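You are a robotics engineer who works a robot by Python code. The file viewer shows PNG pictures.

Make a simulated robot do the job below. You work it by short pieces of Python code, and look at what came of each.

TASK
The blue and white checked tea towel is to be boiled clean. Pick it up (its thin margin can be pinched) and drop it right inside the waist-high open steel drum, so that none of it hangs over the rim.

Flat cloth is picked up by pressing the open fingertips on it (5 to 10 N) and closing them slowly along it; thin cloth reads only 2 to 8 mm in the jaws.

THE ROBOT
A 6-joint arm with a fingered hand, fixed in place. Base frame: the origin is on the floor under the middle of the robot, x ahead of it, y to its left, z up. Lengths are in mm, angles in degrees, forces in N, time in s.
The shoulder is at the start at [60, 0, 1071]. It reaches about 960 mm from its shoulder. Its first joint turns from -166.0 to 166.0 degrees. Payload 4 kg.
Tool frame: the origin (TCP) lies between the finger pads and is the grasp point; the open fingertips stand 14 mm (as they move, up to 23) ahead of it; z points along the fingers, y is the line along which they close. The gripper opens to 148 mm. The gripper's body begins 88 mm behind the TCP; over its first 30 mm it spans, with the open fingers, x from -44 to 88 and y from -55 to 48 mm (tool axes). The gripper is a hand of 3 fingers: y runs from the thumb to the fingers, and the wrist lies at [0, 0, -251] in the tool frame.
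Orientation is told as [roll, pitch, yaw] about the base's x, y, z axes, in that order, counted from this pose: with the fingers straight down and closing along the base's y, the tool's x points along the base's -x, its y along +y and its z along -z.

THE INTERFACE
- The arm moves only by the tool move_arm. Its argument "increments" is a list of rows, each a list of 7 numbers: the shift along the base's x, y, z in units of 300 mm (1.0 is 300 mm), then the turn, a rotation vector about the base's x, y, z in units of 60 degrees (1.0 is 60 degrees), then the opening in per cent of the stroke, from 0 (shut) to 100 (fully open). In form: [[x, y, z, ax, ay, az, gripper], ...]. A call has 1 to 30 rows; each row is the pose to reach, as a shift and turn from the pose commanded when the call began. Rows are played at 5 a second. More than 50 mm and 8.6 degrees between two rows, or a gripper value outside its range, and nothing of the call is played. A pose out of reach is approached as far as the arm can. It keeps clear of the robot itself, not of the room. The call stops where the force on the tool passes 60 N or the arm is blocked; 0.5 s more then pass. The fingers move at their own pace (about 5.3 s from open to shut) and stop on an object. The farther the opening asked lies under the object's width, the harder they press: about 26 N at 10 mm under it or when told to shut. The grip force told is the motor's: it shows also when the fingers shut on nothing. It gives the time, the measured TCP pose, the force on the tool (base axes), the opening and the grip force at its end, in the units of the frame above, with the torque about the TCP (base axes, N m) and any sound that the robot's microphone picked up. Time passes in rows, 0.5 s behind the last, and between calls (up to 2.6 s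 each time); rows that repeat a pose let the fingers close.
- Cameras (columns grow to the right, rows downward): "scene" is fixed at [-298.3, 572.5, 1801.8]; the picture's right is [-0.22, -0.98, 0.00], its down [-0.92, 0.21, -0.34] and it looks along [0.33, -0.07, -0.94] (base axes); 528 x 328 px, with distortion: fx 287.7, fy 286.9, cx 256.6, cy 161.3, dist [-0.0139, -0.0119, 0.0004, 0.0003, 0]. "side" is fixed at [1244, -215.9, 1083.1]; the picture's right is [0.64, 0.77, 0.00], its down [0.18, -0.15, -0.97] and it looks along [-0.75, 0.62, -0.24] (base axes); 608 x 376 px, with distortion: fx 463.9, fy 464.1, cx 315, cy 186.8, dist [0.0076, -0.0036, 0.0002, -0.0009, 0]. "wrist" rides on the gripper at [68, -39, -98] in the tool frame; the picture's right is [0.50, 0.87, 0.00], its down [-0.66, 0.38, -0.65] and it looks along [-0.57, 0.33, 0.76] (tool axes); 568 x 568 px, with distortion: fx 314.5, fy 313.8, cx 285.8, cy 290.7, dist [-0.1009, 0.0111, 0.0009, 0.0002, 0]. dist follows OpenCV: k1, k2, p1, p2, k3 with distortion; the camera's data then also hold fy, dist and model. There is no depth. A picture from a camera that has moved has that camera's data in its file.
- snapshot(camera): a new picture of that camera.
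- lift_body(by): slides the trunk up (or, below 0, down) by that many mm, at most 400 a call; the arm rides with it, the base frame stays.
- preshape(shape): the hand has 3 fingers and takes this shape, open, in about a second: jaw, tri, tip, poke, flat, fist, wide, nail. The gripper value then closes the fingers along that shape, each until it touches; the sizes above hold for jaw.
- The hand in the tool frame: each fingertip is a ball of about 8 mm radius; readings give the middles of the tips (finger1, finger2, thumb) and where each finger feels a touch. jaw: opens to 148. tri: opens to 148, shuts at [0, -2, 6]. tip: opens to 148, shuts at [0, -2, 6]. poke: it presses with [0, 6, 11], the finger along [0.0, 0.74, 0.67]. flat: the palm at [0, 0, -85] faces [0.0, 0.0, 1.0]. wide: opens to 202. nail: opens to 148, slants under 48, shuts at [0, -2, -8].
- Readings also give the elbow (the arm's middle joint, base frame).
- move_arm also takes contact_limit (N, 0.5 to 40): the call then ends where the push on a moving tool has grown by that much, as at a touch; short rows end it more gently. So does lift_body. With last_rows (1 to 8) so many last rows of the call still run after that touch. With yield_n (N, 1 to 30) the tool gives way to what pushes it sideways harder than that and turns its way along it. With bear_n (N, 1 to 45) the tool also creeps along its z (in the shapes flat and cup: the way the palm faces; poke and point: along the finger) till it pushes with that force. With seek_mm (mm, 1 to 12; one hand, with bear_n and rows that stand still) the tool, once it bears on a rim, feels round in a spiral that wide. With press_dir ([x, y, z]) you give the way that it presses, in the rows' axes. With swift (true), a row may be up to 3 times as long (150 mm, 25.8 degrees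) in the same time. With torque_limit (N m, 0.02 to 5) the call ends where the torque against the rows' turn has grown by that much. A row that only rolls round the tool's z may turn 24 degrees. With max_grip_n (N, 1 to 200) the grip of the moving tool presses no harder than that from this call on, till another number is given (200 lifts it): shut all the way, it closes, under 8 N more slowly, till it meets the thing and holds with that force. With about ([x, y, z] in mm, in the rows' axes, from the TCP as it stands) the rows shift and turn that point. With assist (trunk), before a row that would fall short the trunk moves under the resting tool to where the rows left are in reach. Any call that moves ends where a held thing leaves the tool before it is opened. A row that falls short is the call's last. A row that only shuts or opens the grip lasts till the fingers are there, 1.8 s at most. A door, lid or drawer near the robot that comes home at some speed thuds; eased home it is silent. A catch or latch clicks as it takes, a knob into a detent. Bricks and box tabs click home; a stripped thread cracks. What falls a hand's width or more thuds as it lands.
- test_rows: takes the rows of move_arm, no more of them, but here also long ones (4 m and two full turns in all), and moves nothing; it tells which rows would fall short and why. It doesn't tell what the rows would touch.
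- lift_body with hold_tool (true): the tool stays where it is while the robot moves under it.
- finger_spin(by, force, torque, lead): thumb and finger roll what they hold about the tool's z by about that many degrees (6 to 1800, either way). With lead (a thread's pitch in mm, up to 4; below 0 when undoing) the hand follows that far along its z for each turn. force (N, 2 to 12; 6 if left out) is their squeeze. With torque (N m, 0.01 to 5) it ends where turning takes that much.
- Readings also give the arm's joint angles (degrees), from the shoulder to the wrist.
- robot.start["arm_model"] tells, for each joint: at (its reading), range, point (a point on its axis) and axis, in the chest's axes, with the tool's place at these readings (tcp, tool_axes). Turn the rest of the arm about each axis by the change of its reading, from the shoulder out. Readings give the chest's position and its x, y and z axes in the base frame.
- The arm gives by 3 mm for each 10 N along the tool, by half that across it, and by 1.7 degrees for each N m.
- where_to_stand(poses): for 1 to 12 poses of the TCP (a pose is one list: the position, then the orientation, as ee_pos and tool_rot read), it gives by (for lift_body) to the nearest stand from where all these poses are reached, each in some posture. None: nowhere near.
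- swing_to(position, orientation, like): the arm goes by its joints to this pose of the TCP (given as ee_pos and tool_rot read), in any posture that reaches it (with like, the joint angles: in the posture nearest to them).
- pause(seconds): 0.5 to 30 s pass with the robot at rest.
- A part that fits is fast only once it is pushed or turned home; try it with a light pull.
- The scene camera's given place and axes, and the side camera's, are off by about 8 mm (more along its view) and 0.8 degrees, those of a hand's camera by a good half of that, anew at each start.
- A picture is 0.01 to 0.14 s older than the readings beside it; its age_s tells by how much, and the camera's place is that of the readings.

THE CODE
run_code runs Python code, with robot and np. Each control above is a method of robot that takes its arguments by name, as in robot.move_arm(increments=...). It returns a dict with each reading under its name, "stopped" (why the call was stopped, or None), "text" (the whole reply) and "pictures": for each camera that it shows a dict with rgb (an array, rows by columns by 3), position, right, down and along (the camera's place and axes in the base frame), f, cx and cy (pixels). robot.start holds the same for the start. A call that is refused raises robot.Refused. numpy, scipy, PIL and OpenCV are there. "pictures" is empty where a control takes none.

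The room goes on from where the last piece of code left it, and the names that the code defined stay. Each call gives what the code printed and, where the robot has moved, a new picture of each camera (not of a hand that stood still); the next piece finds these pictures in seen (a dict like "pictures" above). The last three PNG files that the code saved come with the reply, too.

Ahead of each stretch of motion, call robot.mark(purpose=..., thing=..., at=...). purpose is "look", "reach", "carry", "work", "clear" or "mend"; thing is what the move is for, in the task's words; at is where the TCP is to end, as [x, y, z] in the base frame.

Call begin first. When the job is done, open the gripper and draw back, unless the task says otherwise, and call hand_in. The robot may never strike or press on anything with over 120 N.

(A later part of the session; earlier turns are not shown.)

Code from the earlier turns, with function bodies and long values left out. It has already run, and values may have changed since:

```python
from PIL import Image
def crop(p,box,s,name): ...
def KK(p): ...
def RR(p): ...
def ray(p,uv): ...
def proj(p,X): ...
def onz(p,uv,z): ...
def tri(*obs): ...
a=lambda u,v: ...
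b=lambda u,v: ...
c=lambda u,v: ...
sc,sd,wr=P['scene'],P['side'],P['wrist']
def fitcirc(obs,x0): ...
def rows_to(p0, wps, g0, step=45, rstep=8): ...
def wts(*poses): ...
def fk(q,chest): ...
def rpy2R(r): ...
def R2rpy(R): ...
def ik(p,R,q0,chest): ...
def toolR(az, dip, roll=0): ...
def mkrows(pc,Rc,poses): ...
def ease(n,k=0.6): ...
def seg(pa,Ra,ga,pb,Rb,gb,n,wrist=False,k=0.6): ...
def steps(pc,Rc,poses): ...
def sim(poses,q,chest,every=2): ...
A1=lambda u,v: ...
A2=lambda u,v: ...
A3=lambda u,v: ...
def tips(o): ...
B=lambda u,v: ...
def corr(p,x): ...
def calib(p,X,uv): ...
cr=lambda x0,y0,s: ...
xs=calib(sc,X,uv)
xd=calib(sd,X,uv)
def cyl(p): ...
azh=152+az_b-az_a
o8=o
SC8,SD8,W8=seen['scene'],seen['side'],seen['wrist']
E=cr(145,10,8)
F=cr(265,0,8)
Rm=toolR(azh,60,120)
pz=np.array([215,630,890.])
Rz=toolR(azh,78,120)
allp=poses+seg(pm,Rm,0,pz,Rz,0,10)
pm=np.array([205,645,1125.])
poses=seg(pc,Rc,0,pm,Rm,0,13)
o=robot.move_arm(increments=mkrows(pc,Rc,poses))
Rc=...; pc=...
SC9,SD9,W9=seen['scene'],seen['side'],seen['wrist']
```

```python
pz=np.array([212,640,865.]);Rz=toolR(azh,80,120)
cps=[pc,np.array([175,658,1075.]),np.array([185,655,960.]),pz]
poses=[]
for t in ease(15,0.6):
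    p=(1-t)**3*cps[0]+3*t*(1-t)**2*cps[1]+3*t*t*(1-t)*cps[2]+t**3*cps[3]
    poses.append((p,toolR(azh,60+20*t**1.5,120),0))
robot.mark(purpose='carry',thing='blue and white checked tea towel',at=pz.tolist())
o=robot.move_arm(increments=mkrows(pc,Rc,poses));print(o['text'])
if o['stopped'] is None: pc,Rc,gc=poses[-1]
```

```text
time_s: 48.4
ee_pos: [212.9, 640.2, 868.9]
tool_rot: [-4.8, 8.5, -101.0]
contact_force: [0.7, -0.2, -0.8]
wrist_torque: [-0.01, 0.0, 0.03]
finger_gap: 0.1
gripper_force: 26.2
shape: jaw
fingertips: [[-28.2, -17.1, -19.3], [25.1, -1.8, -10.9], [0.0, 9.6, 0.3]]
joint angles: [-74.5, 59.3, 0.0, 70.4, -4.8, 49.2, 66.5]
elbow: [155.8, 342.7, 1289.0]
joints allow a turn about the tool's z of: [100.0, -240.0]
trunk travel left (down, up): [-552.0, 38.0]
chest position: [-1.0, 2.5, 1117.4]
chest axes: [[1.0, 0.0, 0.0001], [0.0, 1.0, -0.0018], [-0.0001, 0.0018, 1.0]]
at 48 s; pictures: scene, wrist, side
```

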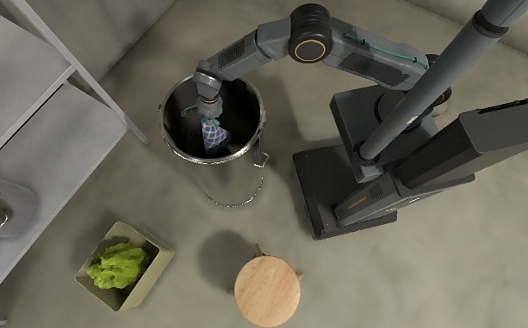

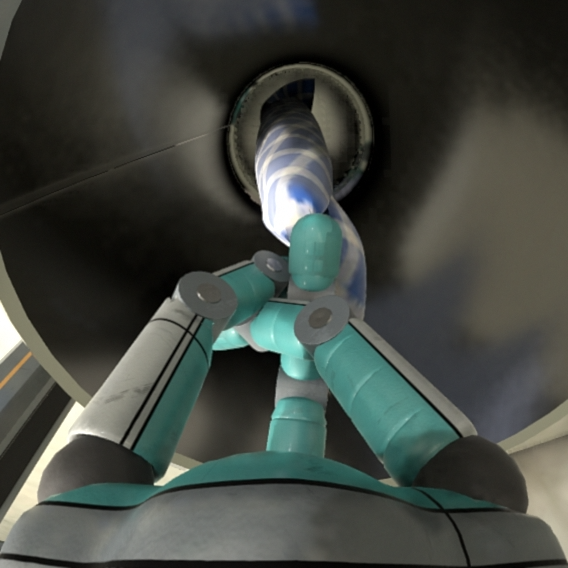

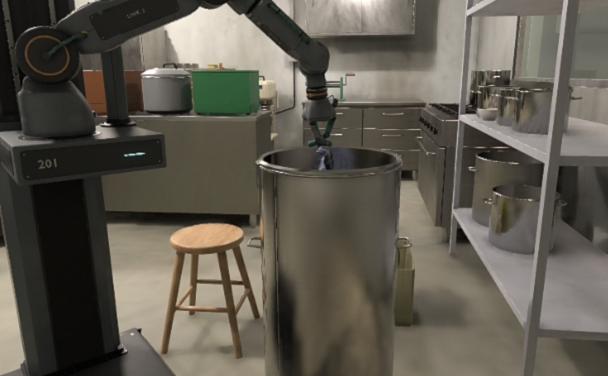

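```python
robot.mark(purpose='clear',thing='blue and white checked tea towel',at=pc.tolist())
o=robot.move_arm(increments=[[0,0,0,0,0,0,40],[0,0,0,0,0,0,75]]);print(o['text']);gc=75
```

```text
time_s: 50.9
ee_pos: [212.7, 640.2, 869.2]
tool_rot: [-4.7, 8.6, -100.9]
contact_force: [0.9, 0.2, -0.5]
mean force: [0.18, 0.08, -0.28]
wrist_torque: [0.02, 0.01, 0.04]
finger_gap: 107.6
gripper_force: 0.3
shape: jaw
fingertips: [[55.2, 31.3, 6.0], [-54.8, 32.5, 6.7], [0.2, -63.2, 5.9]]
joint angles: [-74.5, 59.2, 0.0, 70.5, -4.8, 49.1, 66.6]
elbow: [155.8, 342.7, 1289.0]
joints allow a turn about the tool's z of: [100.0, -240.0]
trunk travel left (down, up): [-552.0, 38.0]
chest position: [-1.1, 2.4, 1117.4]
chest axes: [[1.0, 0.0, 0.0002], [0.0, 1.0, -0.0018], [-0.0002, 0.0018, 1.0]]
at 51 s; pictures: scene, wrist, side
```

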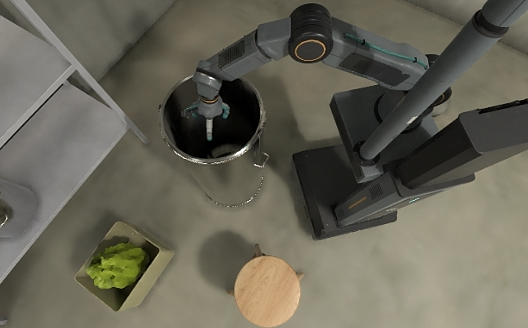

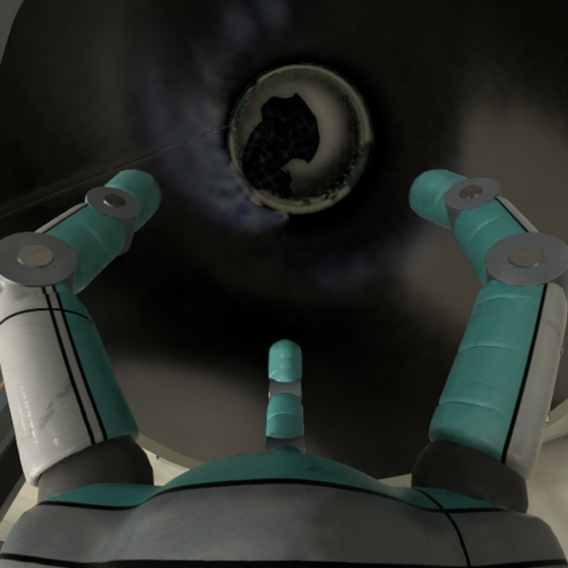

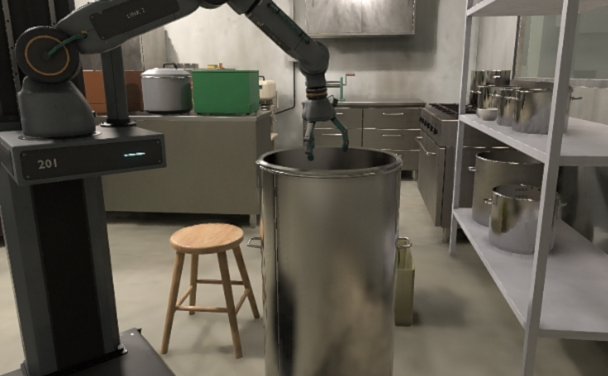

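```python
pf=np.array([205,570,1090.])
poses=seg(pc,Rc,gc,pf,Rc,100,9)
robot.mark(purpose='clear',thing='blue and white checked tea towel',at=pf.tolist())
o=robot.move_arm(increments=mkrows(pc,Rc,poses));print(o['text'])
W=robot.snapshot(camera='wrist')['pictures']['wrist']
im=np.asarray(W['rgb']).astype(float)/255
Image.fromarray((im**0.5*255).astype(np.uint8)).crop((130,0,480,330)).resize((1050,990),Image.BICUBIC).save('a.png')
```

```text
time_s: 53.2
ee_pos: [206.1, 571.7, 1091.4]
tool_rot: [-4.7, 8.6, -100.9]
contact_force: [0.4, -0.3, -0.3]
wrist_torque: [-0.01, -0.02, 0.01]
finger_gap: 146.9
gripper_force: 0.1
shape: jaw
fingertips: [[71.4, 40.5, 5.8], [-70.7, 40.8, 6.1], [0.3, -81.4, 5.8]]
joint angles: [-73.3, 33.8, 0.0, 78.6, -12.8, 69.9, 61.7]
elbow: [132.1, 239.6, 1422.1]
joints allow a turn about the tool's z of: [110.0, -230.0]
trunk travel left (down, up): [-552.0, 38.0]
chest position: [-1.1, 2.0, 1117.4]
chest axes: [[1.0, 0.0, 0.0002], [0.0, 1.0, -0.0015], [-0.0002, 0.0015, 1.0]]
at 53 s; pictures: scene, wrist, side, a.png
```

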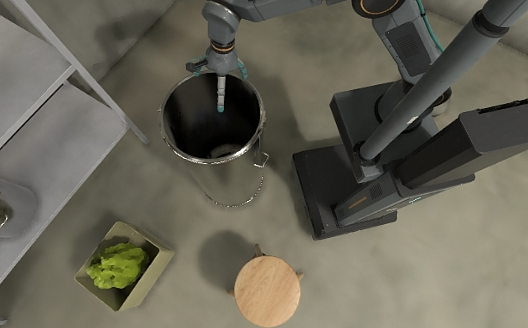

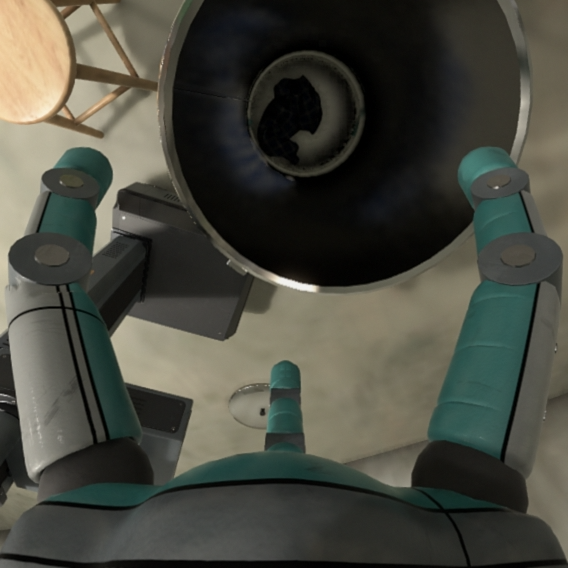

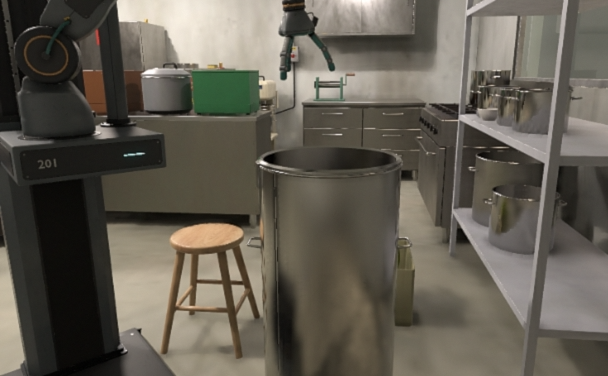

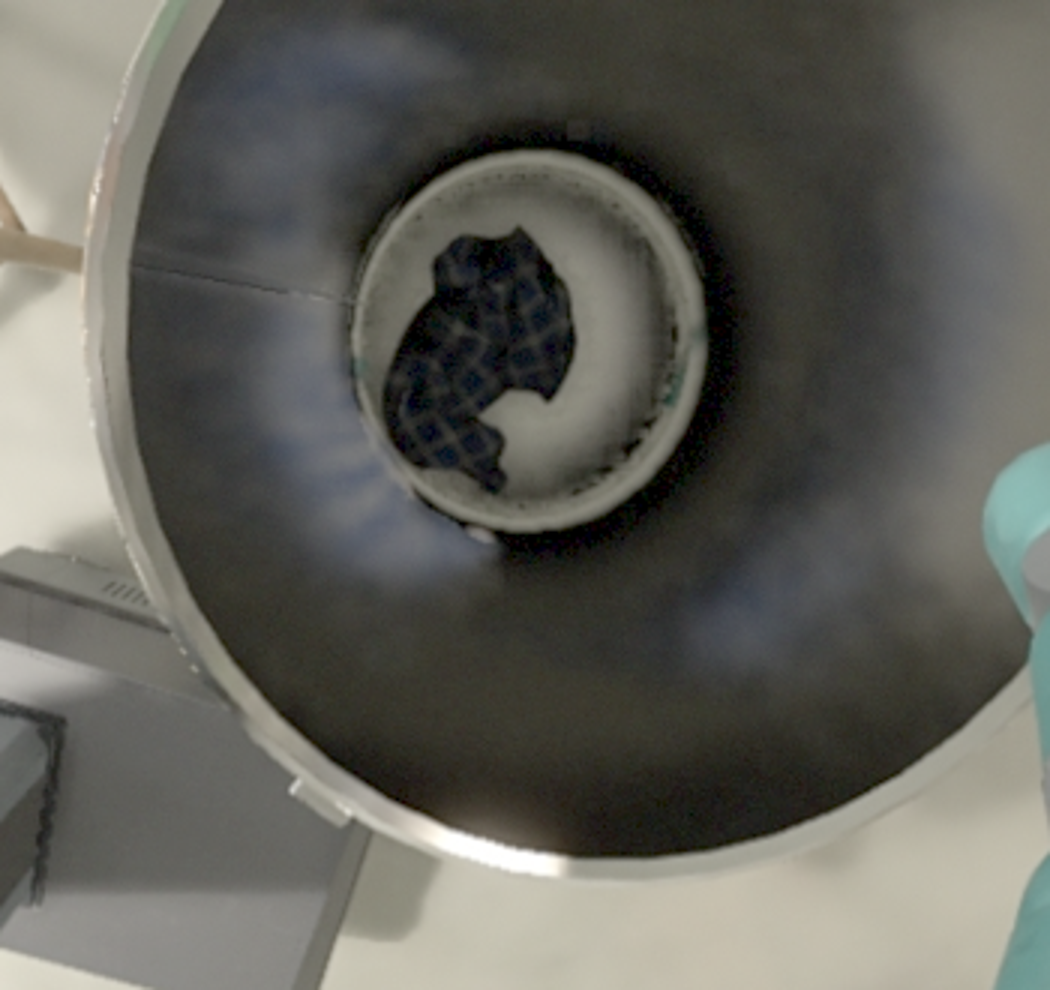

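Request:
hand_in()

```text
Handed in.
```

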